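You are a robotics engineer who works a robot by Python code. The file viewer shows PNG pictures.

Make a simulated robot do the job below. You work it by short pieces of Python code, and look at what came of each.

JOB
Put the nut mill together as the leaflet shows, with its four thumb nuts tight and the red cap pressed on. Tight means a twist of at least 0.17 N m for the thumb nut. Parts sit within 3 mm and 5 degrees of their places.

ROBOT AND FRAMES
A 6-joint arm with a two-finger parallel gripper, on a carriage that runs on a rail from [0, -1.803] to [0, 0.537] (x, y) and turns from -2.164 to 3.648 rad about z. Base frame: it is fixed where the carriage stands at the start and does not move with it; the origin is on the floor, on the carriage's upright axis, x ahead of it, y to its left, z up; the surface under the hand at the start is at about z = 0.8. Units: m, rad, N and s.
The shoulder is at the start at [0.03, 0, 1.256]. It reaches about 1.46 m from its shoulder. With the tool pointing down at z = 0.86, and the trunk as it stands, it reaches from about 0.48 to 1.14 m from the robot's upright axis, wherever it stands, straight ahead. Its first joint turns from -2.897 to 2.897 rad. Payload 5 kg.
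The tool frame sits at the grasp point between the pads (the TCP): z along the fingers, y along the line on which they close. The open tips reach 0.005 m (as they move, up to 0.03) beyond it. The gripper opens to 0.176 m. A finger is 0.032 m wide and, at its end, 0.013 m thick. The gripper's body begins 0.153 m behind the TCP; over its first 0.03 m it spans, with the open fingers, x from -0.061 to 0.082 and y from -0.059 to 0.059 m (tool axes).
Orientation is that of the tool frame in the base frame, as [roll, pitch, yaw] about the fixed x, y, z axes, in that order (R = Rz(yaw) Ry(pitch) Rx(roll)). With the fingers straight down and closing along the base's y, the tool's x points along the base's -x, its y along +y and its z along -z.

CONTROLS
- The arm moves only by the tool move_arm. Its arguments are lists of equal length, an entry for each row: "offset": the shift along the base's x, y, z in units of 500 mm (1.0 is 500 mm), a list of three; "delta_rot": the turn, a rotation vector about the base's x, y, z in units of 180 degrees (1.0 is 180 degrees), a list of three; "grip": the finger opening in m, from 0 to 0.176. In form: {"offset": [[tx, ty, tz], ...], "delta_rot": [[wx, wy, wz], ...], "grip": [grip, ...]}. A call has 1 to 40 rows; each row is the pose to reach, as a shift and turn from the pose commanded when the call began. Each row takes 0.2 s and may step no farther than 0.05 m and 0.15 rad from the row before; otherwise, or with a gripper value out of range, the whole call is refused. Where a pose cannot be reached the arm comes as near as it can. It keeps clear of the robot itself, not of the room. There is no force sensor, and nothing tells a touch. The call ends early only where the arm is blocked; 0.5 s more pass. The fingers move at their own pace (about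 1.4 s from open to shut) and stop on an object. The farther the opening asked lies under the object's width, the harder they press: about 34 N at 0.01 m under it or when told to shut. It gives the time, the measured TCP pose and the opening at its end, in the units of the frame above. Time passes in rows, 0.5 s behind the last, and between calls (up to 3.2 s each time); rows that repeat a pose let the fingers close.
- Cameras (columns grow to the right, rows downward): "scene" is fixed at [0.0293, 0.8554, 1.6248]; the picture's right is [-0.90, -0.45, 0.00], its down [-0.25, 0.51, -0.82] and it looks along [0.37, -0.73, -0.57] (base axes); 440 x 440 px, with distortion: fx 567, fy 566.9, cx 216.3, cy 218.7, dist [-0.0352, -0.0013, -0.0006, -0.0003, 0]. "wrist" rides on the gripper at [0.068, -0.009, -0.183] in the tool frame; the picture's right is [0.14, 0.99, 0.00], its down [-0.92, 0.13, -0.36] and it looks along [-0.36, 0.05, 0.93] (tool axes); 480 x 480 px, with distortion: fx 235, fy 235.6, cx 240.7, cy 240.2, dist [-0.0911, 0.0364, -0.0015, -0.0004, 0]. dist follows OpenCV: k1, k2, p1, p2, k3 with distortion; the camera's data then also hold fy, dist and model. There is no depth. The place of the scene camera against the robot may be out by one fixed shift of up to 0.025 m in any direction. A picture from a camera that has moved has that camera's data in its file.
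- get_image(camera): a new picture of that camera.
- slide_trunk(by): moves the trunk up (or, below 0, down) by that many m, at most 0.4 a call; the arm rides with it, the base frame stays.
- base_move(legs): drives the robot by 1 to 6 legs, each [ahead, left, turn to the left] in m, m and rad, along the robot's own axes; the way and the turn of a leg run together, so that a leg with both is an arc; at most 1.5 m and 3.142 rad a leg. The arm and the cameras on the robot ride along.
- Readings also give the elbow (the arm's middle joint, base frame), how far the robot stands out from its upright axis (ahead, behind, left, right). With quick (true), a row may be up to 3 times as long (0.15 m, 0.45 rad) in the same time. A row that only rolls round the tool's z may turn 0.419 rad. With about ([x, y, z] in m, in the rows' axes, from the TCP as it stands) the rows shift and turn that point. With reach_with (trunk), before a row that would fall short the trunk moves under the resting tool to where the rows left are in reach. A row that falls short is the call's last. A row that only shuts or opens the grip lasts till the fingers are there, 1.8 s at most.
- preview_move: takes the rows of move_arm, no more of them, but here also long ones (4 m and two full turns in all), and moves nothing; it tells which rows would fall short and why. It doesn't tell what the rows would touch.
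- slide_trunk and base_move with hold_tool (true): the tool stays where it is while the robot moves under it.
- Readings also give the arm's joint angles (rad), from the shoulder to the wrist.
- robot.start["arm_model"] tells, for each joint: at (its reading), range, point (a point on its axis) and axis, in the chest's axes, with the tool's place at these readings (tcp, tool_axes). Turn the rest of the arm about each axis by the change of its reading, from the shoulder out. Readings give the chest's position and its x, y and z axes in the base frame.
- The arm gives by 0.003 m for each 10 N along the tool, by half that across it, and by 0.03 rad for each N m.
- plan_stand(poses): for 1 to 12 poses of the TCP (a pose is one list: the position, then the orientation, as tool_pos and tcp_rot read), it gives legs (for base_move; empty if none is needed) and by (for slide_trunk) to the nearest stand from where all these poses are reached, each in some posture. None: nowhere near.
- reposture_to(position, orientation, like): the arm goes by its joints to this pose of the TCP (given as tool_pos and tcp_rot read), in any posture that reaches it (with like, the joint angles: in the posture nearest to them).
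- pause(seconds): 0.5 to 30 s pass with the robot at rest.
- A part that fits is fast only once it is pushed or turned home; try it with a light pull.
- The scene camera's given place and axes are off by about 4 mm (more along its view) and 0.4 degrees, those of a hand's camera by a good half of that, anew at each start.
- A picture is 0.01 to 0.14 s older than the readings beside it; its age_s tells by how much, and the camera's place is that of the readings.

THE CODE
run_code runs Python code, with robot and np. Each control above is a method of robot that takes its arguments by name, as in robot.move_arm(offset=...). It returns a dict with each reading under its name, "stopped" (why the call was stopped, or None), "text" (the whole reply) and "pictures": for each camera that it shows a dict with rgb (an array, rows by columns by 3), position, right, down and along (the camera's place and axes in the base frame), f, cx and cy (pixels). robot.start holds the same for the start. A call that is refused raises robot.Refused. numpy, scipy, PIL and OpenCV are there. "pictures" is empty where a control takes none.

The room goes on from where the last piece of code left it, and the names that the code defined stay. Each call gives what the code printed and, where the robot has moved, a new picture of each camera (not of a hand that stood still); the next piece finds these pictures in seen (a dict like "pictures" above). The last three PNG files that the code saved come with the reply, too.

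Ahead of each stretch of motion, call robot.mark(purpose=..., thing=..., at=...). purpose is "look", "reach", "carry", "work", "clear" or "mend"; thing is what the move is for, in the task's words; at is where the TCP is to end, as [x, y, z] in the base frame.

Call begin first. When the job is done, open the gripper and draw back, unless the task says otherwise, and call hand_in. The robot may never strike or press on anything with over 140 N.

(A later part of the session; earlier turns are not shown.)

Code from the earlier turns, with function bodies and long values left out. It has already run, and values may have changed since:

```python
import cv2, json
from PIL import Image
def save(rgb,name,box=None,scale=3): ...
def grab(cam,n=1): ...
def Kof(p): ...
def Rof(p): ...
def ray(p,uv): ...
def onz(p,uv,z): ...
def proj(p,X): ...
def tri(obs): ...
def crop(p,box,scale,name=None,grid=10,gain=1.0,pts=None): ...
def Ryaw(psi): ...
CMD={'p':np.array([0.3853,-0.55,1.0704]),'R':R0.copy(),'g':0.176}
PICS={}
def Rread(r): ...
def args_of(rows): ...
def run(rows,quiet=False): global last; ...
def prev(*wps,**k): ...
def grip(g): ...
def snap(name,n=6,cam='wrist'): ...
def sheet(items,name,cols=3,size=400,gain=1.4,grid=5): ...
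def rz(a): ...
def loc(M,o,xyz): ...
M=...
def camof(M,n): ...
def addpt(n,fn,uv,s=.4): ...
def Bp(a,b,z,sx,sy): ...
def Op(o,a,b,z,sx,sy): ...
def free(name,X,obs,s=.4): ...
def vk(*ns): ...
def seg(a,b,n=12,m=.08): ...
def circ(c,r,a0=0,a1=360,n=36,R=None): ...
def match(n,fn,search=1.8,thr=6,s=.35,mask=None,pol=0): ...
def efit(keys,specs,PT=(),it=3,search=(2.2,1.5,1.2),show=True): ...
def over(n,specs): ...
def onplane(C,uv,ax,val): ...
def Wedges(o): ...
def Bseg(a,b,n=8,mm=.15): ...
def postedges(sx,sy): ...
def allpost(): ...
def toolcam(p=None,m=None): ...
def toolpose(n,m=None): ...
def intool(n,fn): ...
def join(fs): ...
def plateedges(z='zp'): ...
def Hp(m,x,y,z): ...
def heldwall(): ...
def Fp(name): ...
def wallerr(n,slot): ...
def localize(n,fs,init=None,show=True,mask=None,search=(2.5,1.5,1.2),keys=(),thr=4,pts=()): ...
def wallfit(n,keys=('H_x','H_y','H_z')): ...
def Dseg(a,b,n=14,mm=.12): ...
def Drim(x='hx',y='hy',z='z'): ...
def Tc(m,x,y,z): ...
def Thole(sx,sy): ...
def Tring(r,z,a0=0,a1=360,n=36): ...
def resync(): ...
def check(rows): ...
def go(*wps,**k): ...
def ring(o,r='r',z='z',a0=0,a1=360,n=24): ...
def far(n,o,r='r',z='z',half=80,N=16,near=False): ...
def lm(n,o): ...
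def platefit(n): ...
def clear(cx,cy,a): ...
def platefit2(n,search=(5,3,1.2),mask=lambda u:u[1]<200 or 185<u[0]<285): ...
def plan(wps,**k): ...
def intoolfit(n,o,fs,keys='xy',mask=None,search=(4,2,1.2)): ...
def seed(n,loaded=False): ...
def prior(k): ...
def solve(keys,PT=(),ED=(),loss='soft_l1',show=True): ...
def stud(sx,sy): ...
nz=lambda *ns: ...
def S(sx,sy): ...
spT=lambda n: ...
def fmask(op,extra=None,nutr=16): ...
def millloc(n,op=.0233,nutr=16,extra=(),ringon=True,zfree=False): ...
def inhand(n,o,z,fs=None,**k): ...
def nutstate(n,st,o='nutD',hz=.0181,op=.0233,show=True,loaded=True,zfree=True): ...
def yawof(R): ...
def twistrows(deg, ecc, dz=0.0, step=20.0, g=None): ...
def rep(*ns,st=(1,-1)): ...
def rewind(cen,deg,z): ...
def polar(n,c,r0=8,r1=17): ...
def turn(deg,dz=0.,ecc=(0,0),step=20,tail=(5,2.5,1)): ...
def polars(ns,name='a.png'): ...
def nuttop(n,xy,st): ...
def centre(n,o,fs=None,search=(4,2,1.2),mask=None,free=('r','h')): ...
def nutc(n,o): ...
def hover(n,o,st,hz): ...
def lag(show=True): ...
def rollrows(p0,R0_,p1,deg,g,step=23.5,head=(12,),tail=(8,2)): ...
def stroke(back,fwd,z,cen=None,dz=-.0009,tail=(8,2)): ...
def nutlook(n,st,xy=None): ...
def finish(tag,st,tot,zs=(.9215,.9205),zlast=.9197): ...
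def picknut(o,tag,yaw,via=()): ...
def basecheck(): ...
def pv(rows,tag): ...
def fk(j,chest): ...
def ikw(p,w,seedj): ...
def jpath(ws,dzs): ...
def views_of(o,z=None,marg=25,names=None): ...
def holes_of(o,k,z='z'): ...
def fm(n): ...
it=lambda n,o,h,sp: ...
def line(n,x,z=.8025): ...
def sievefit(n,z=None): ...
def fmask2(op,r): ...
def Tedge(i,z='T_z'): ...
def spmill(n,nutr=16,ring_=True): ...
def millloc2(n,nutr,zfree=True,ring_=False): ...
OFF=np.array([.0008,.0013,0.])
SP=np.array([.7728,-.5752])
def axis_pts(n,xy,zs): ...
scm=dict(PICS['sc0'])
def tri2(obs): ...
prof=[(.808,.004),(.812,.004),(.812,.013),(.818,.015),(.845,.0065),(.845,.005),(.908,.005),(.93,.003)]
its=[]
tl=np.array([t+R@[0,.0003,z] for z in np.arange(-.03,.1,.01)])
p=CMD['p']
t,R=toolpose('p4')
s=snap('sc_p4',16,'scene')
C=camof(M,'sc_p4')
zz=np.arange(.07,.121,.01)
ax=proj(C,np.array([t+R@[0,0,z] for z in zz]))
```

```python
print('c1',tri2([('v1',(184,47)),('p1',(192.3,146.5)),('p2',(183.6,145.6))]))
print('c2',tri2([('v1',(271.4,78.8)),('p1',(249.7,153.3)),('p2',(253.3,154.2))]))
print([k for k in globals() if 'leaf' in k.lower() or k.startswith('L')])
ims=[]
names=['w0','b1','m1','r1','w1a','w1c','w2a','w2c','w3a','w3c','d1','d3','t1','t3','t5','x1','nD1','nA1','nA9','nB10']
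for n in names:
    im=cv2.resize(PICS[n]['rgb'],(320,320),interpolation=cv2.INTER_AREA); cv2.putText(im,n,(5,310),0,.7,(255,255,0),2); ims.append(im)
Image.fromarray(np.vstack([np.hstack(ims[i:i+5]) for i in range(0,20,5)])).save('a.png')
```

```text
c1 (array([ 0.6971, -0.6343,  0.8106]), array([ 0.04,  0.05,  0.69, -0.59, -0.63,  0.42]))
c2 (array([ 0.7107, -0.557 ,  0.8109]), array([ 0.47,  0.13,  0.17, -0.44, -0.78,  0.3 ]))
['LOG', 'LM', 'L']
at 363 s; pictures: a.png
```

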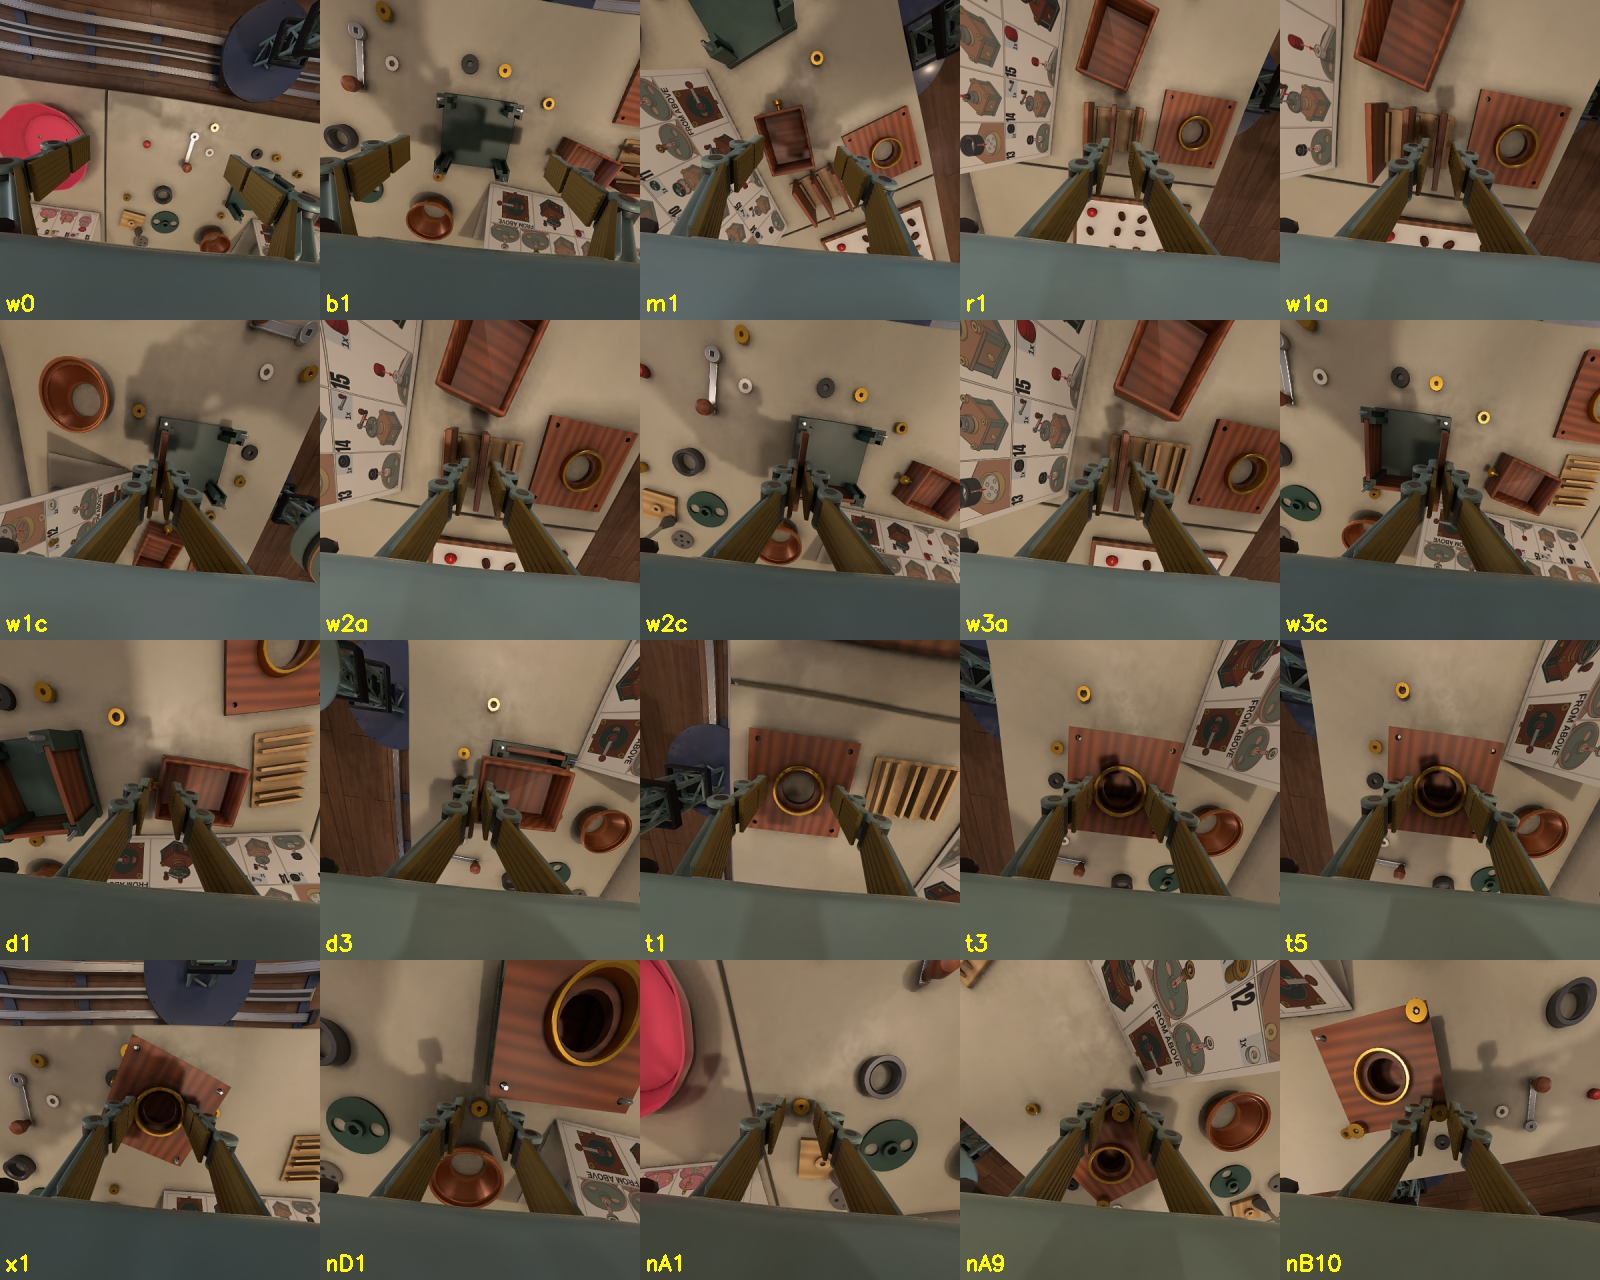

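```python
def rotcrop(n,c,h,ang,size=600,gain=1.3):
    a=np.clip(255*(PICS[n]['f32']/255.)**(1/gain),0,255).astype(np.uint8); s=size/(2*h)
    A=cv2.getRotationMatrix2D((float(c[0]),float(c[1])),ang,s); A[:,2]+=np.array([size/2,size/2])-np.array(c)
    return cv2.warpAffine(a,A,(size,size),flags=cv2.INTER_LANCZOS4)
ims=[rotcrop('r1',(45,130),85,-90),rotcrop('w3a',(70,150),100,-85),rotcrop('w2a',(60,140),100,-85),rotcrop('m1',(75,260),85,140),rotcrop('nA9',(330,80),100,85),rotcrop('t3',(420,100),90,75)]
Image.fromarray(np.vstack([np.hstack(ims[:3]),np.hstack(ims[3:])])).save('a.png')
```

```text
at 363 s; pictures: a.png
```

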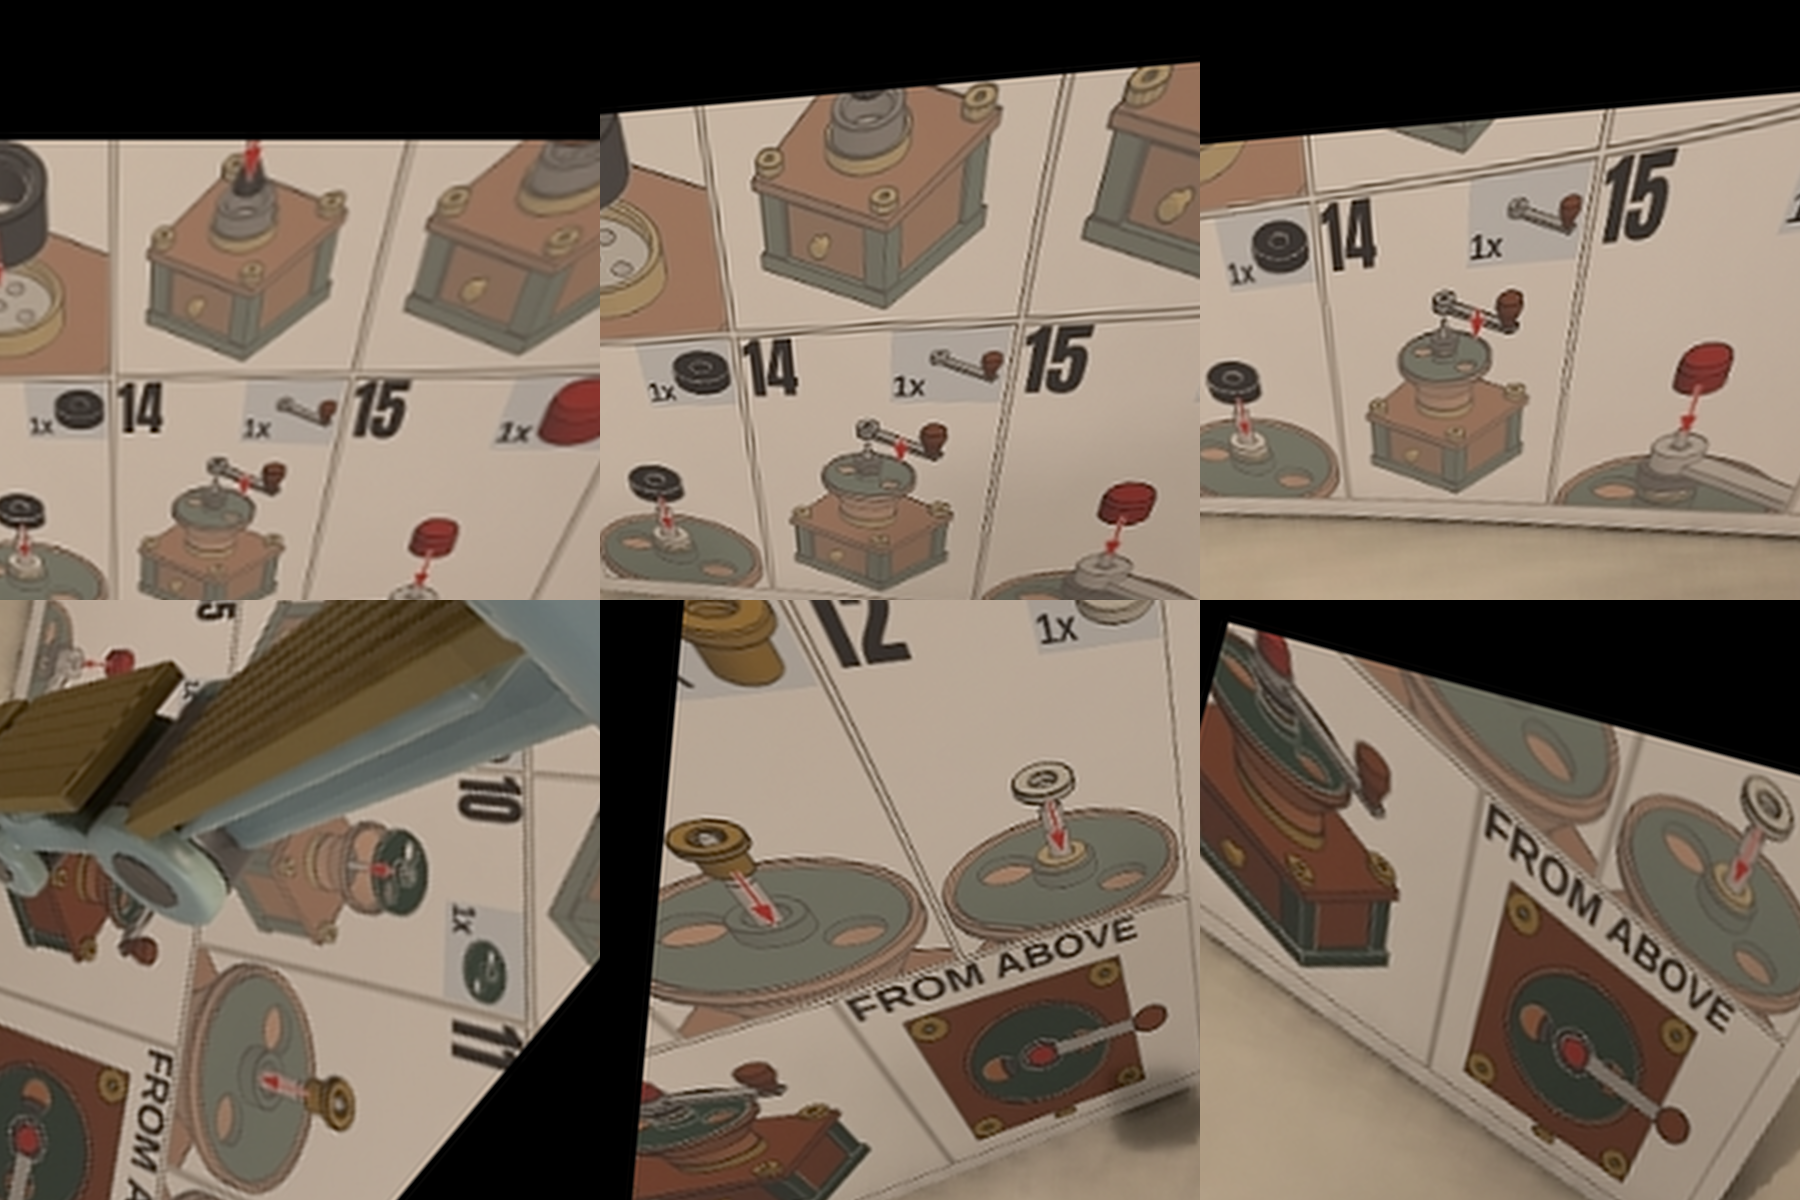

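```python
for n in ['u3','u4','u5','u6']:
    M.update(sieve_x=.5619,sieve_y=-.2063,sieve_z=.897,sieve_h=.0043)
    s2=[(n,join([ring('sieve','h',a0=100,a1=270,n=10)]),dict())]
    s2=[(n,ring('sieve','h',n=16),dict())]
    efit(['sieve_x','sieve_y','sieve_h'],s2,search=(1.5,1.2,1.),show=False); print(n,[round(M['sieve_'+k]*1e3,2) for k in 'xyh'])
sheet([(PICS['u6'],(238,220),14,over('u6',s2)),(PICS['p2'],(240,210),16),(PICS['p4'],(240,210),16)],'a.png',cols=3,size=500)
def intool(n,uv,z):
    C=camof(M,n); t,R=toolpose(n); dd=ray(C,uv)[0]@R; o=(np.array(C['position'])-t)@R
    return o+dd*(z-o[2])/dd[2]
print(intool('p2',(240.1,210.7),.0873)*1e3,intool('p3',(239.0,249.5),-.027)*1e3)
a=PICS['p2']['f32'][194:208,226:255].mean(2); b=PICS['p4']['f32'][194:208,226:255].mean(2);c=PICS['p3']['f32'][194:208,226:255].mean(2)
```

```text
u3 [np.float64(561.42), np.float64(-206.25), np.float64(4.16)]
u4 [np.float64(561.47), np.float64(-206.41), np.float64(4.2)]
u5 [np.float64(561.49), np.float64(-206.25), np.float64(4.15)]
u6 [np.float64(561.56), np.float64(-206.3), np.float64(4.15)]
[-0.4619  1.0305 87.3   ] [ -0.5011   0.08   -27.    ]
at 363 s; pictures: a.png
```

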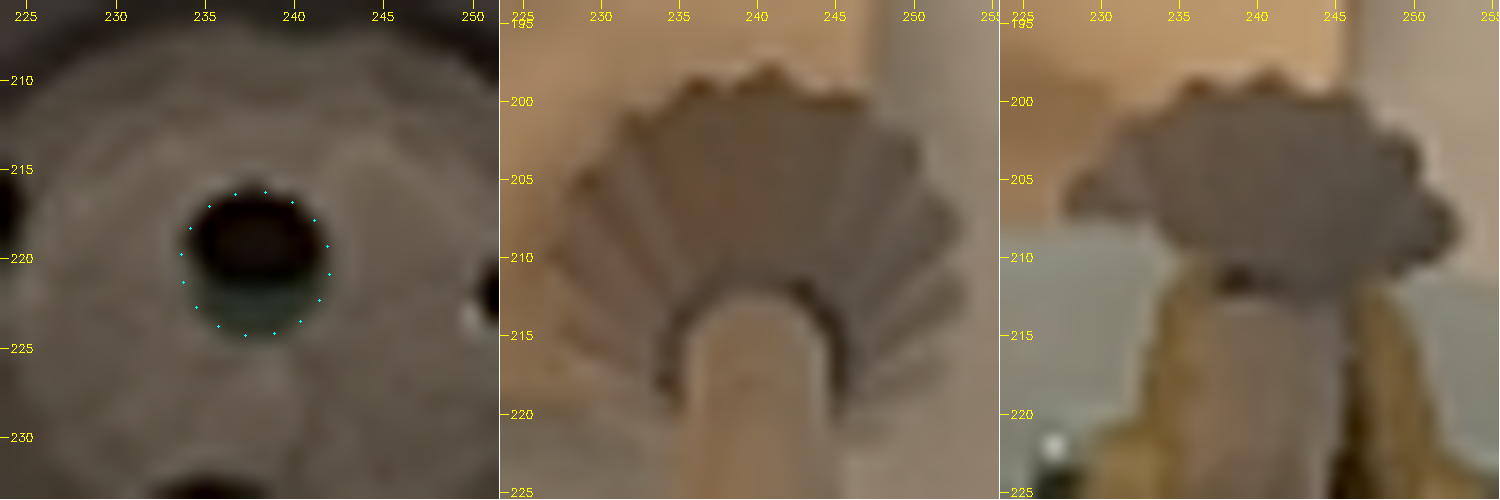

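```python
H=np.array([.5615,-.2063]); tg=np.array([.5612,-.2082,.998])
go(dict(p=[.76,-.555,1.01]),dict(p=[.59,-.26,1.045],yaw=0),dict(p=[tg[0],tg[1],1.045],r=.012),dict(p=tg,v=.014),rad=.04)
snap('p5'); seed('p5'); sp=millloc2('p5',30)
def spinend(n,q=(-.0008,.00085,.095)):
    t,R=toolpose(n); X=t+R@np.array(q); print('end - hole mm',((X[:2]-H)*1e3).round(2),'z',X[2].round(4)); return X
spinend('p5')
C=camof(M,'p5')
sheet([(PICS['p5'],(240,215),90,over('p5',sp)),(PICS['p5'],(240,210),32,proj(C,circ(np.r_[H,.897],.00415,0,360,12)[:,0])),(PICS['p5'],(240,210),16)],'a.png',cols=3,size=560)
```

```text
t 367.0 rows 17 pos [0.5609, -0.2077, 0.9976] err mm [-0.3  0.5 -0.4] rot mrad [-1.6 -4.  -3.6] open 0.0099 j [0.375, 0.559, 0.0, 2.272, 0.002, 0.307, -0.372] chest z 1.238  
rms 0.55 n 108 
tool-cmd [ 0.2  1.3 -0.9] [-2.5 -2.6 -3.3]
end - hole mm [0.95 0.03] z 0.9021
at 367 s; pictures: scene, wrist, a.png
```

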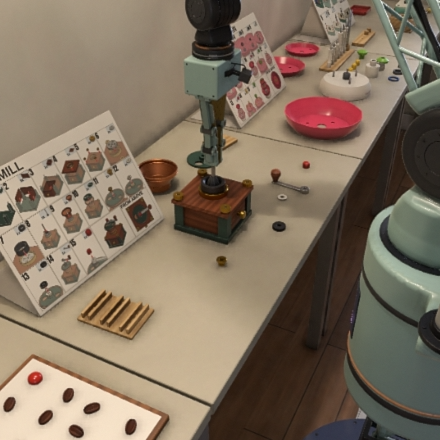

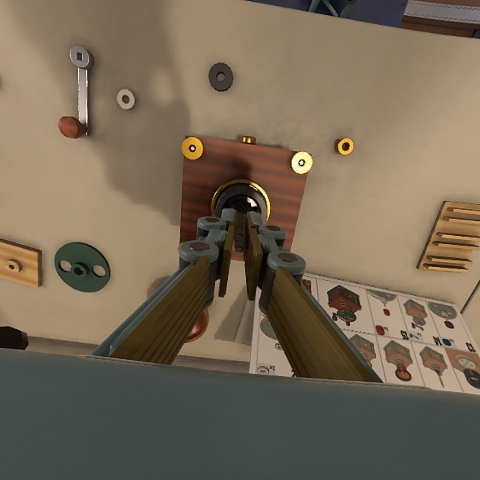

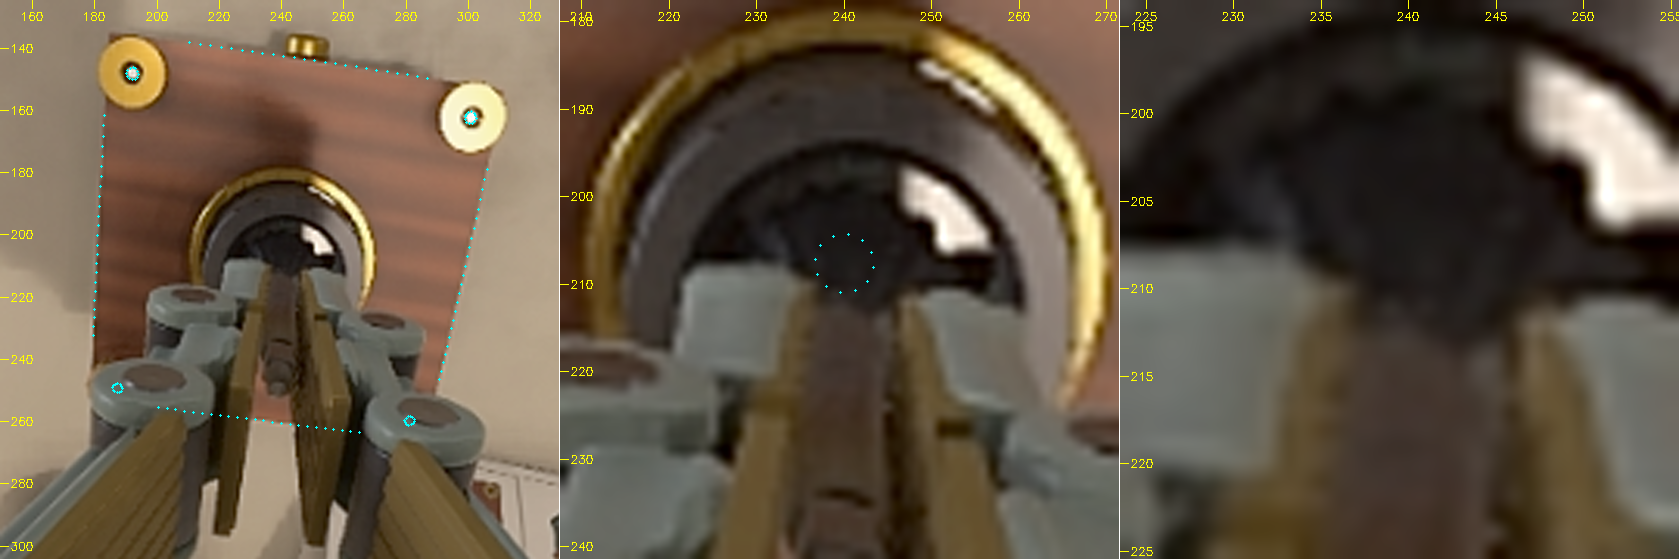

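```python
p=CMD['p']; go(dict(p=p+[-.0007,0,-.003],v=.004),dict(p=p+[-.0007,0,-.0078],v=.004))
snap('p6'); seed('p6',True); sp=millloc2('p6',30); spinend('p6')
sheet([(PICS['p5'],(240,222),34),(PICS['p6'],(240,222),34)],'a.png',cols=2,size=600,gain=1.8)
```

```text
t 367.9 rows 3 pos [0.5601, -0.2076, 0.9892] err mm [-0.4  0.6 -1. ] rot mrad [-1.6 -4.  -3.6] open 0.0099 j [0.375, 0.571, 0.0, 2.276, 0.0, 0.291, -0.372] chest z 1.238  
rms 0.64 n 109 
tool-cmd [ 0.2  1.1 -0.5] [-2.3 -3.5 -3.4]
end - hole mm [ 0.37 -0.16] z 0.8947
at 368 s; pictures: scene, wrist, a.png
```

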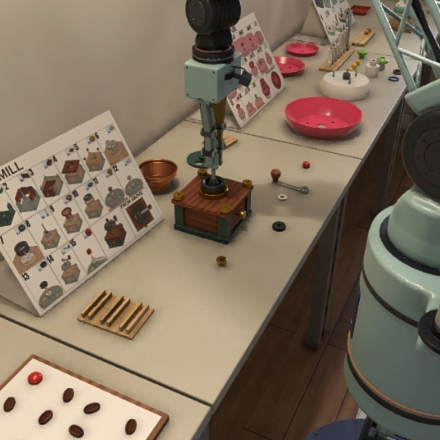

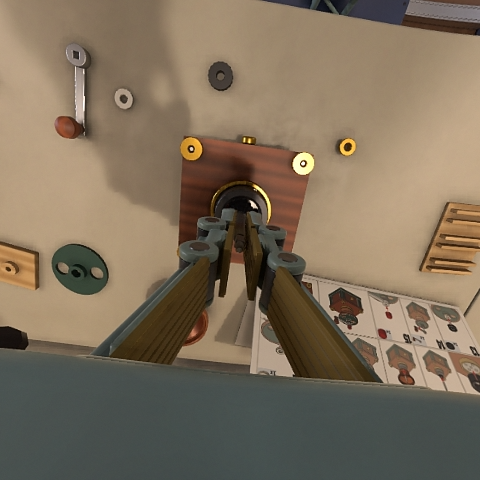

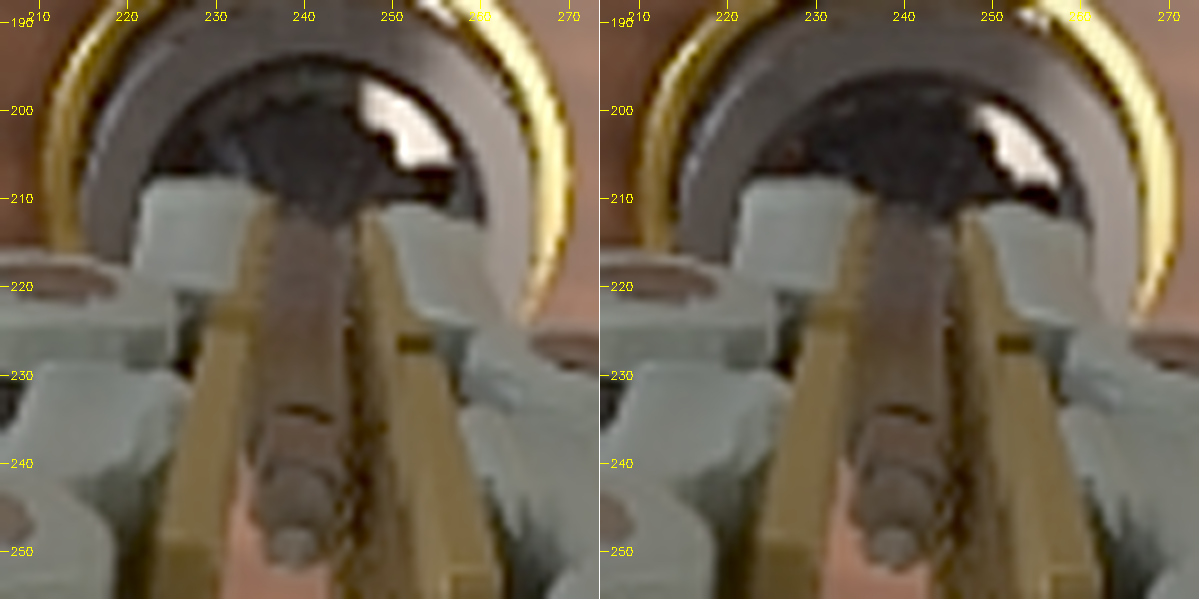

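```python
p=CMD['p']; go(dict(p=p+[0,0,-.006],v=.003))
snap('p7'); seed('p7',True); sp=millloc2('p7',30); spinend('p7')
sheet([(PICS['p6'],(240,222),34),(PICS['p7'],(240,222),34)],'a.png',cols=2,size=600,gain=1.8)
```

```text
t 368.9 rows 3 pos [0.5613, -0.2073, 0.9836] err mm [ 0.8  0.9 -0.6] rot mrad [-1.6 -4.  -3.6] open 0.0099 j [0.374, 0.579, 0.0, 2.279, 0.0, 0.278, -0.37] chest z 1.238  
rms 0.66 n 109 
tool-cmd [ 0.2  1.6 -0.4] [-1.6 -4.1 -3.1]
end - hole mm [0.38 0.37] z 0.8888
at 369 s; pictures: scene, wrist, a.png
```

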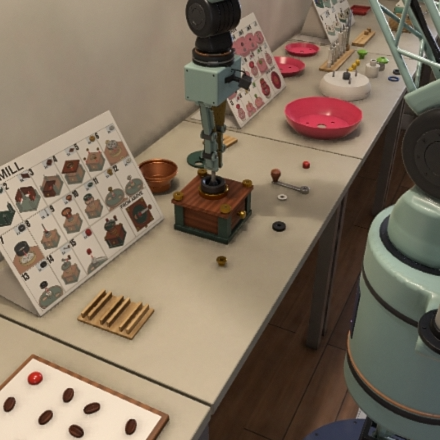

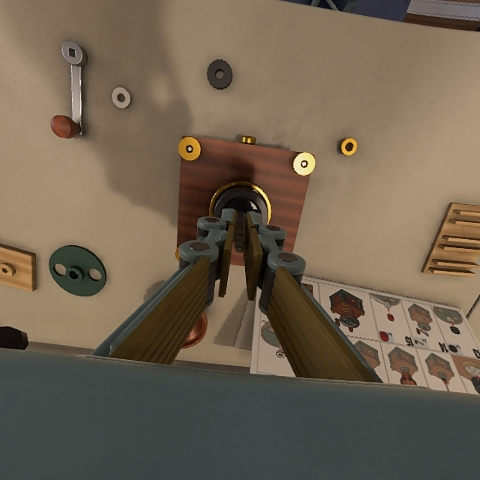

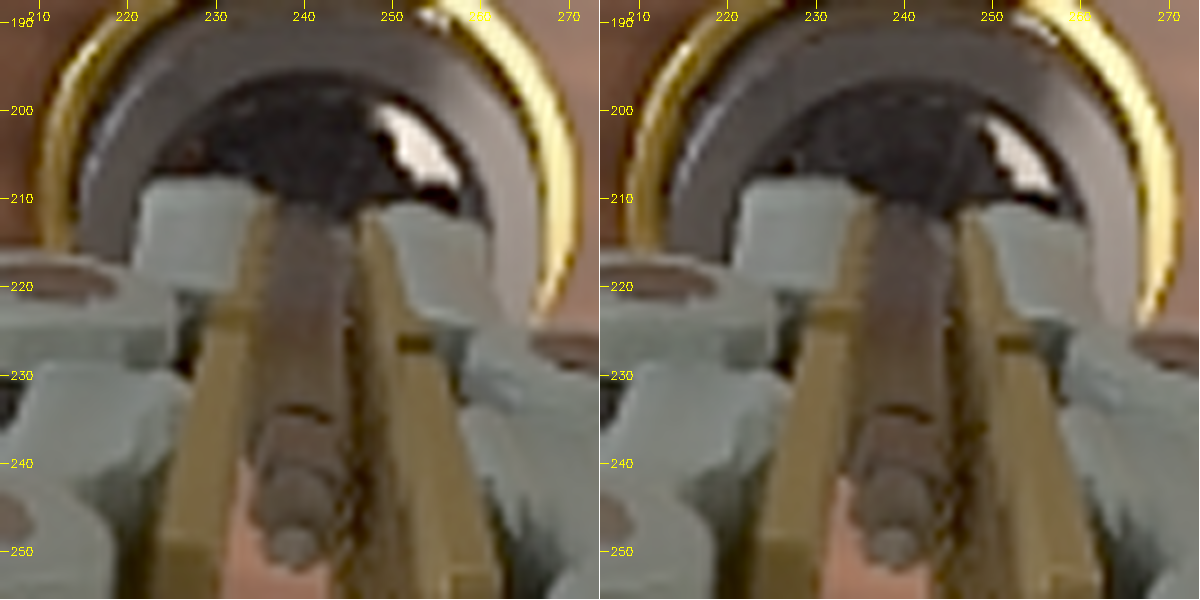

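```python
p=CMD['p']; go(dict(p=p+[0,0,-.003],v=.003))
snap('p8'); seed('p8',True); sp=millloc2('p8',30); spinend('p8')
sheet([(PICS['p7'],(240,222),34),(PICS['p8'],(240,222),34)],'a.png',cols=2,size=600,gain=1.8)
```

```text
t 369.5 rows 2 pos [0.5614, -0.2075, 0.9832] err mm [0.9 0.7 2. ] rot mrad [-1.6 -4.  -3.6] open 0.0099 j [0.374, 0.581, 0.0, 2.278, -0.002, 0.279, -0.368] chest z 1.2381  
rms 0.79 n 109 
tool-cmd [0.2 1.4 2.1] [-1.7 -3.2 -3.1]
end - hole mm [0.29 0.17] z 0.8883
at 370 s; pictures: scene, wrist, a.png
```

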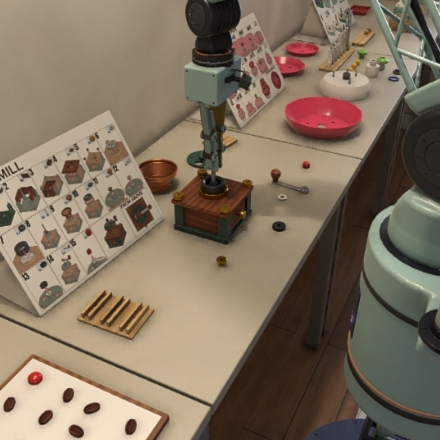

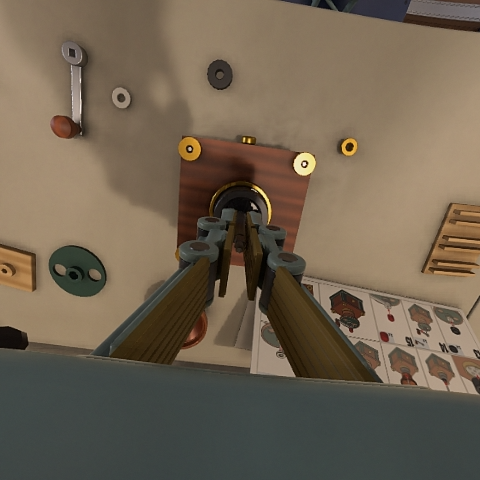

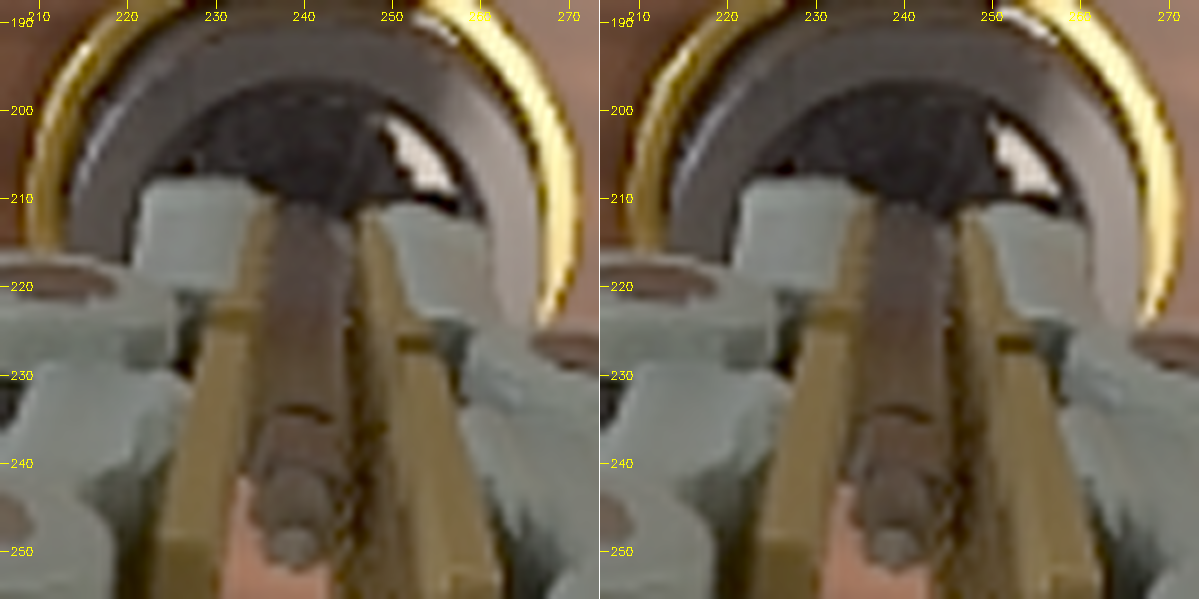

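```python
its=[]
for n in ['p1','w1c','t3','d3','nA9','nD1','b1','sc8']:
    C=camof(M,n); X=np.array([.781,-.2935,.835]); c=proj(C,X).ravel(); dist=np.linalg.norm(X-C['position'])
    h=int(.075*C['f']/dist*1.25)
    its.append((PICS[n],c,h))
sheet(its,'a.png',cols=4,size=450,gain=1.6)
```

```text
at 370 s; pictures: a.png
```

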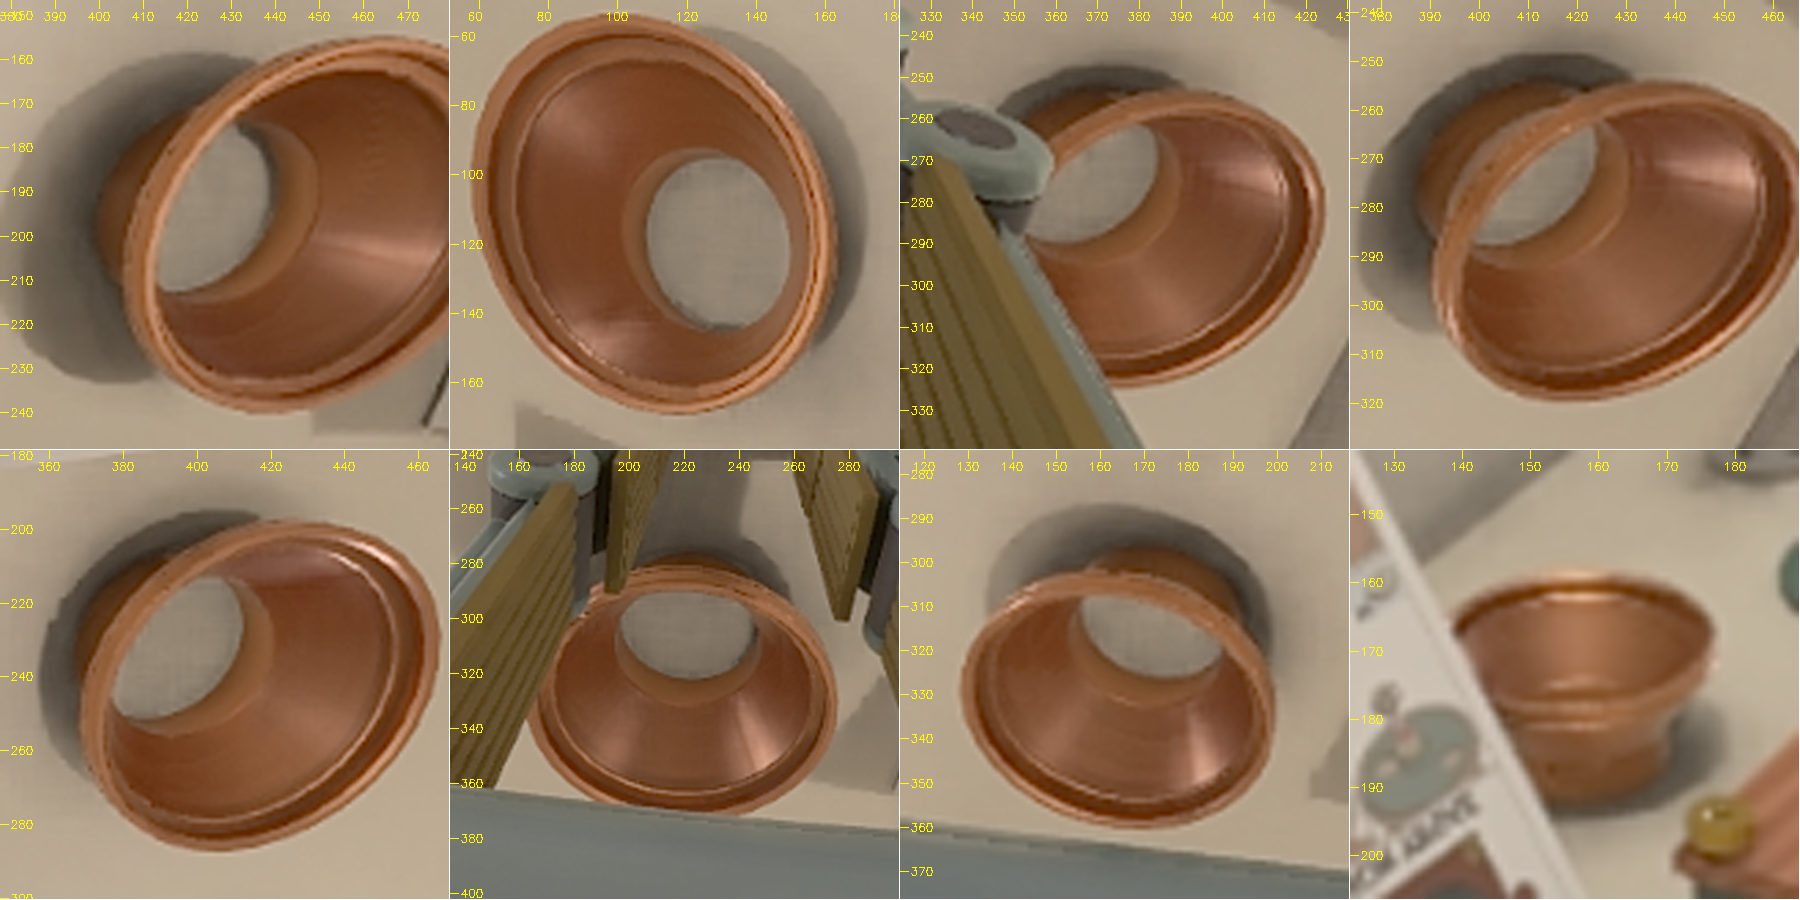

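```python
M.update(hop_x=.7815,hop_y=-.2935,hop_z=.855,hop_r=.057,hop_ri=.049,hop_zi=.849,hop_h=.031,hop_z0=.8025,hop_rb=.035,hop_hn=.028,hop_zn=.82)
views=['p1','w1c','t3','d3','nA9','nD1','b1']
def hopspec(n,full=True):
    fs=[far(n,'hop',half=85,N=20)]
    if full: fs+=[far(n,'hop','ri','zi',half=60,N=12),far(n,'hop','h','z0',half=45,N=8),far(n,'hop','hn','zn',half=45,N=8)]
    return (n,join(fs),dict(mask=fmask(PICS[n]['read']['opening'],nutr=0) if 'read' in PICS[n] else None))
sp=[hopspec(n,False) for n in views]
efit(['hop_x','hop_y','hop_z','hop_r'],sp,search=(3,2,1.2))
its=[]
for n in views+['sc8']:
    C=camof(M,n); X=np.array([.781,-.2935,.835]); c=proj(C,X).ravel(); dist=np.linalg.norm(X-C['position'])
    h=int(.075*C['f']/dist*1.25)
    pts=np.vstack([over(n,[hopspec(n)]) if n!='sc8' else proj(C,ring('hop')(M)[:,0]),proj(C,far(n,'hop','rb','z0',near=True)(M)[:,0])])
    its.append((PICS[n],c,h,pts))
sheet(its,'a.png',cols=4,size=450,gain=1.2)
```

```text
rms 1.1 n 105 hop_x=778.4±0.2, hop_y=-290.1±0.1, hop_z=858.9±0.2, hop_r=56.2±0.1
at 370 s; pictures: a.png
```

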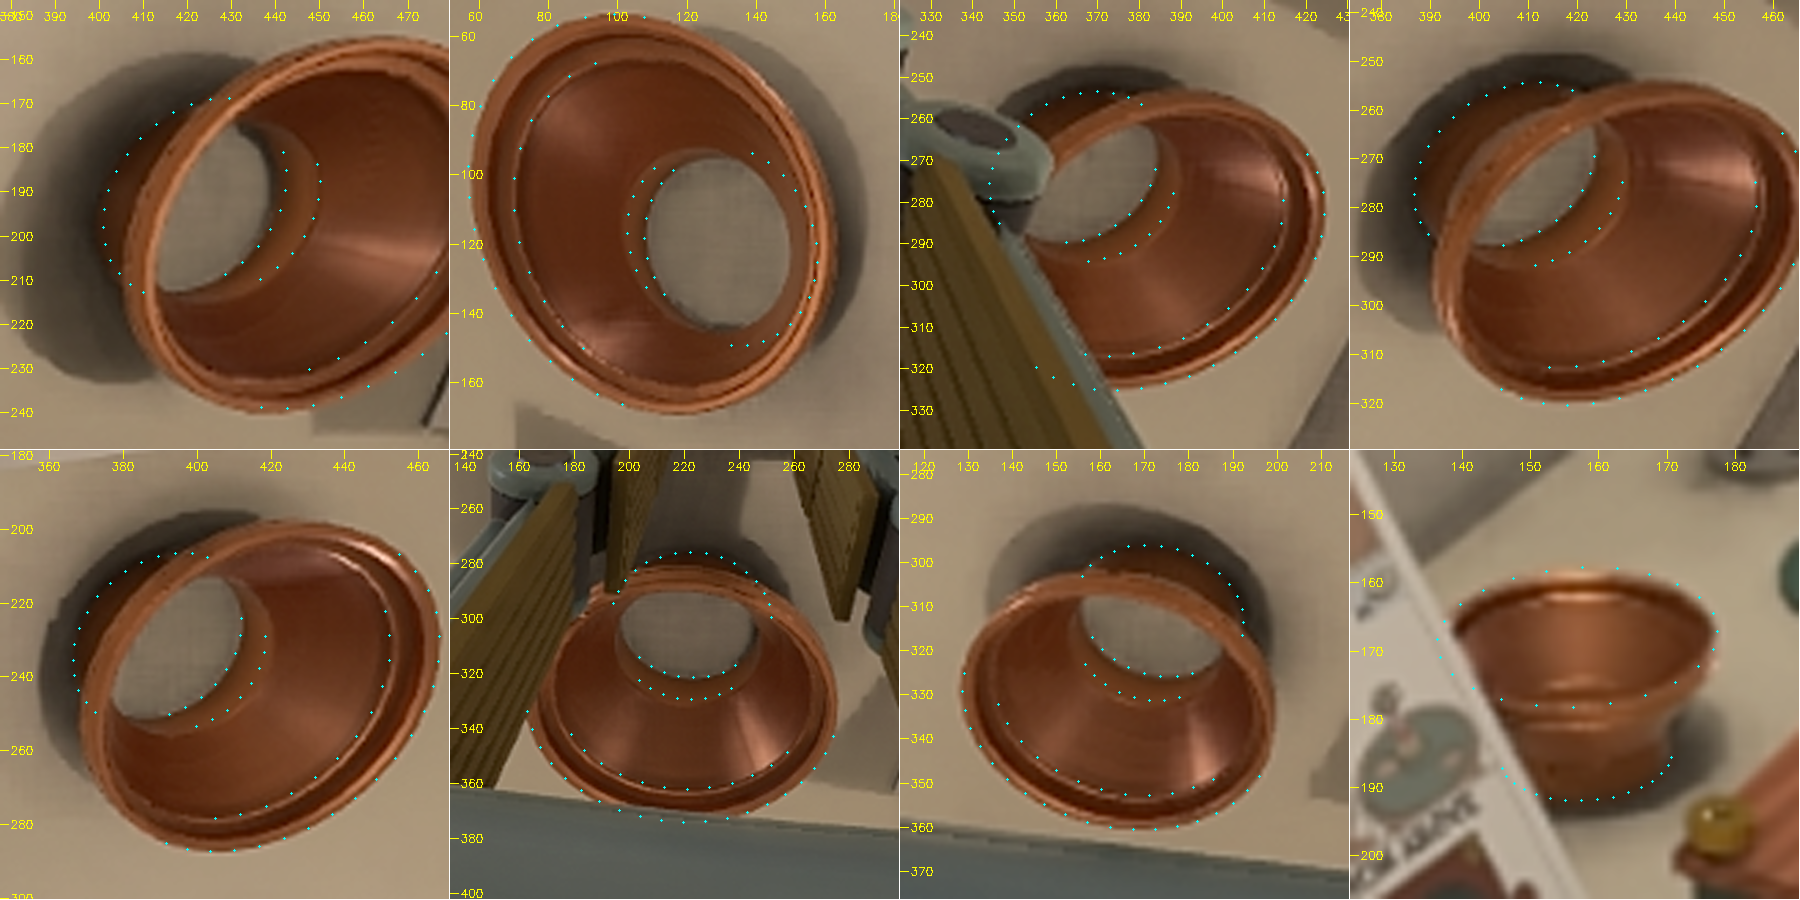

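```python
M.update(hop_x=.7795,hop_y=-.2915,hop_z=.857,hop_r=.056,hop_ri=.049,hop_zi=.849,hop_h=.031,hop_hn=.031,hop_zn=.818)
views=['w1c','t3','d3','nA9','b1','p1']
sp=[hopspec(n) for n in views]+[(n,far(n,'hop','rb','z0',near=True,half=35,N=8),{}) for n in ['t3','d3','b1','p1']]
efit(['hop_'+k for k in ['x','y','z','r','ri','zi','h','hn','zn','rb']],sp,search=(2.5,1.5,1.2))
robot.mark(purpose='clear',thing='spindle',at=[*CMD['p'][:2],1.06])
p=CMD['p']+[0,0,.0022]
run([(p,CMD['R'],0.),(p,CMD['R'],.035)])
snap('p9'); seed('p9'); sp=millloc2('p9',30)
sheet([(PICS['p8'],(240,222),34),(PICS['p9'],(240,222),34)],'a.png',cols=2,size=600,gain=1.8)
```

```text
rms 1.35 n 292 hop_x=779.1±0.1, hop_y=-290.6±0.1, hop_z=858.2±0.2, hop_r=56.3±0.2, hop_ri=44.2±0.3, hop_zi=855.6±0.3, hop_h=30.2±0.1, hop_hn=27.7±0.4, hop_zn=822.7±0.5, hop_rb=36.0±0.2
t 370.4 rows 2 pos [0.5614, -0.2075, 0.9832] err mm [ 0.9  0.7 -0.2] rot mrad [-1.6 -4.  -3.6] open 0.035 j [0.374, 0.581, 0.0, 2.278, -0.005, 0.278, -0.365] chest z 1.238  
rms 0.67 n 111 
tool-cmd [ 0.2  1.3 -0.2] [-2.  -3.3 -3.2]
at 370 s; pictures: scene, wrist, a.png
```

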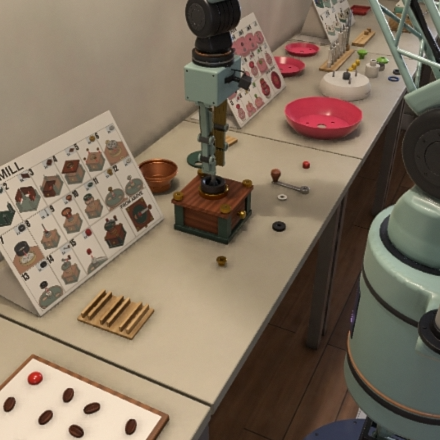

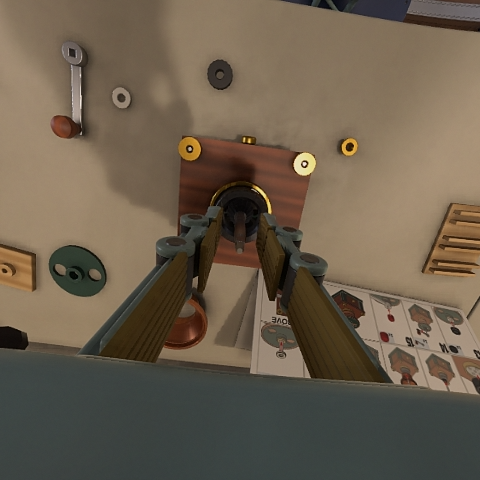

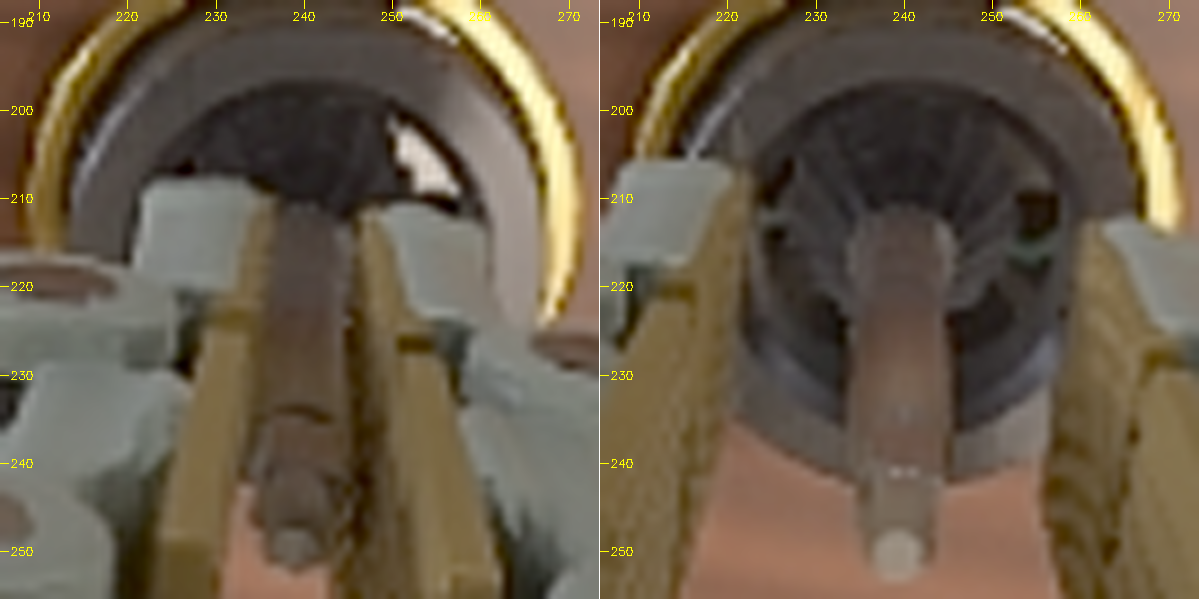

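```python
def edgepts(n,a,b): 
    C=camof(M,n); da,db=ray(C,a)[0],ray(C,b)[0]; nn=np.cross(da,db); return nn/np.linalg.norm(nn),np.array(C['position'])
n1,p1=edgepts('p9',(257,276),(250,372)); C=camof(M,'sc8')
for uv in [(163,220),(136,165),(109,111)]:
    dd=ray(C,uv)[0]; o=np.array(C['position']); s=(p1-o)@n1/(dd@n1); print(o+s*dd)
Image.fromarray(np.hstack([cv2.resize(PICS[n]['rgb'],None,fx=1.7,fy=1.7) for n in ['p9','w1c']])).save('a.png')
```

```text
[ 0.6831 -0.1584  0.7965]
[ 0.7562 -0.1651  0.9363]
[ 0.8251 -0.1712  1.065 ]
at 370 s; pictures: a.png
```

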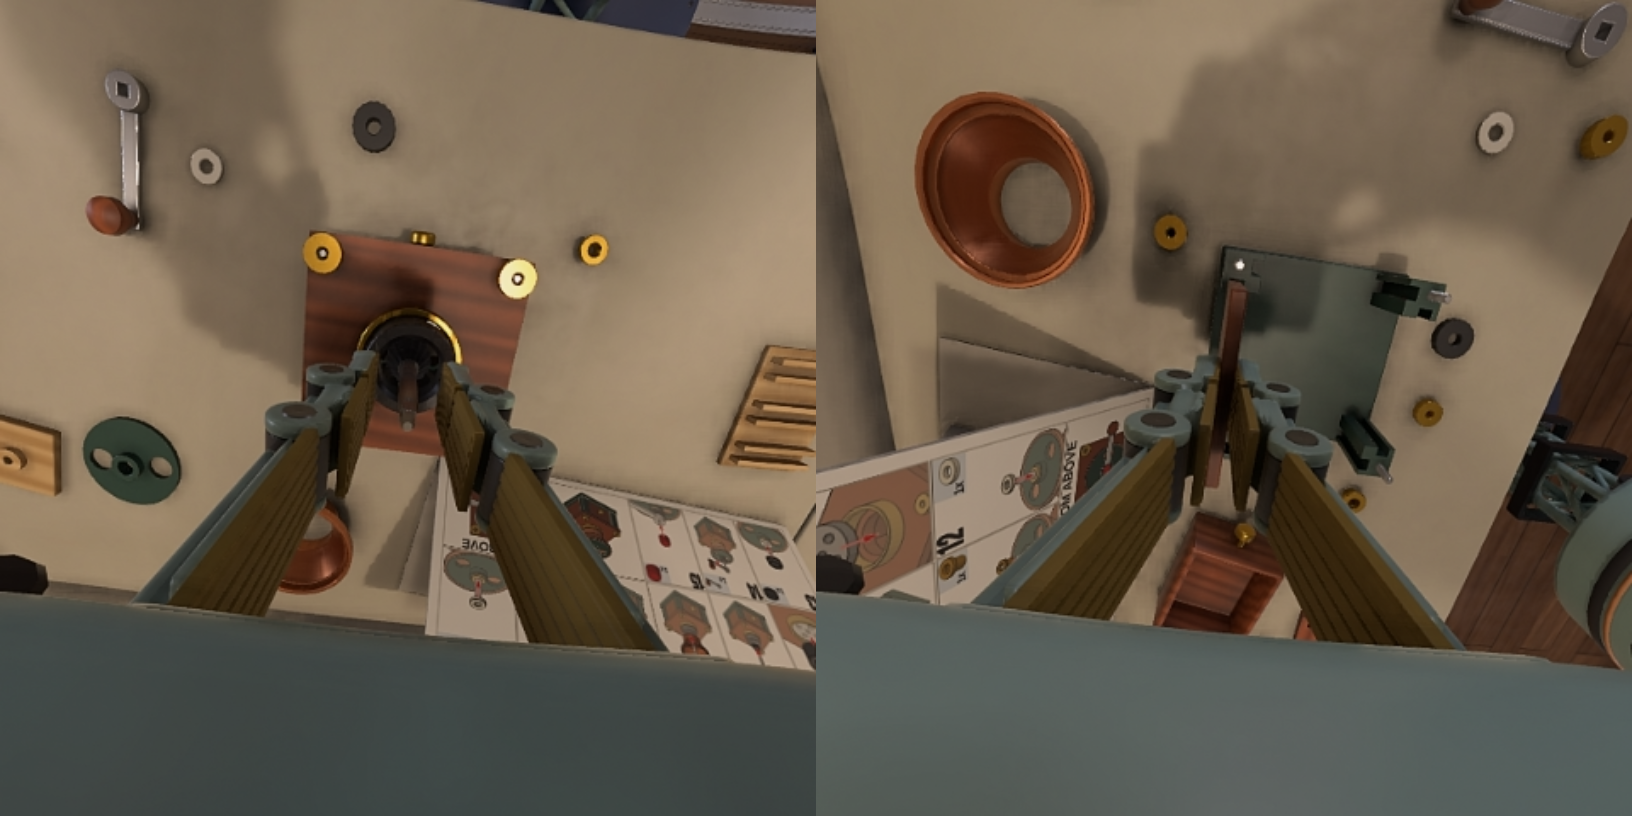

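```python
tg=np.array([M['hop_x']-OFF[0],M['hop_y']-OFF[1],.888]); p=CMD['p']
robot.mark(purpose='reach',thing='hopper',at=[*tg[:2],.86])
go(dict(p=[p[0],p[1],1.062],g=.035,r=.012),dict(p=[.66,-.29,1.05],g=.134),dict(p=[tg[0],tg[1],.95]),dict(p=tg,v=.025),rad=.04)
snap('h1'); seed('h1'); n='h1'
sp=[(n,join([far(n,'hop',half=100,N=24),ring('hop','h','z0',n=20)]),dict(mask=fmask(.134,nutr=0)))]
sheet([(PICS[n],(240,225),90,over(n,sp)),(PICS[n],(240,225),90)],'a.png',cols=2,size=750)
```

```text
t 373.6 rows 14 pos [0.7776, -0.2921, 0.8888] err mm [-0.7 -0.2  0.8] rot mrad [-1.6  2.  -2.6] open 0.1333 j [0.37, 0.894, 0.0, 1.738, -0.002, 0.511, -0.367] chest z 1.2381
at 374 s; pictures: scene, wrist, a.png
```

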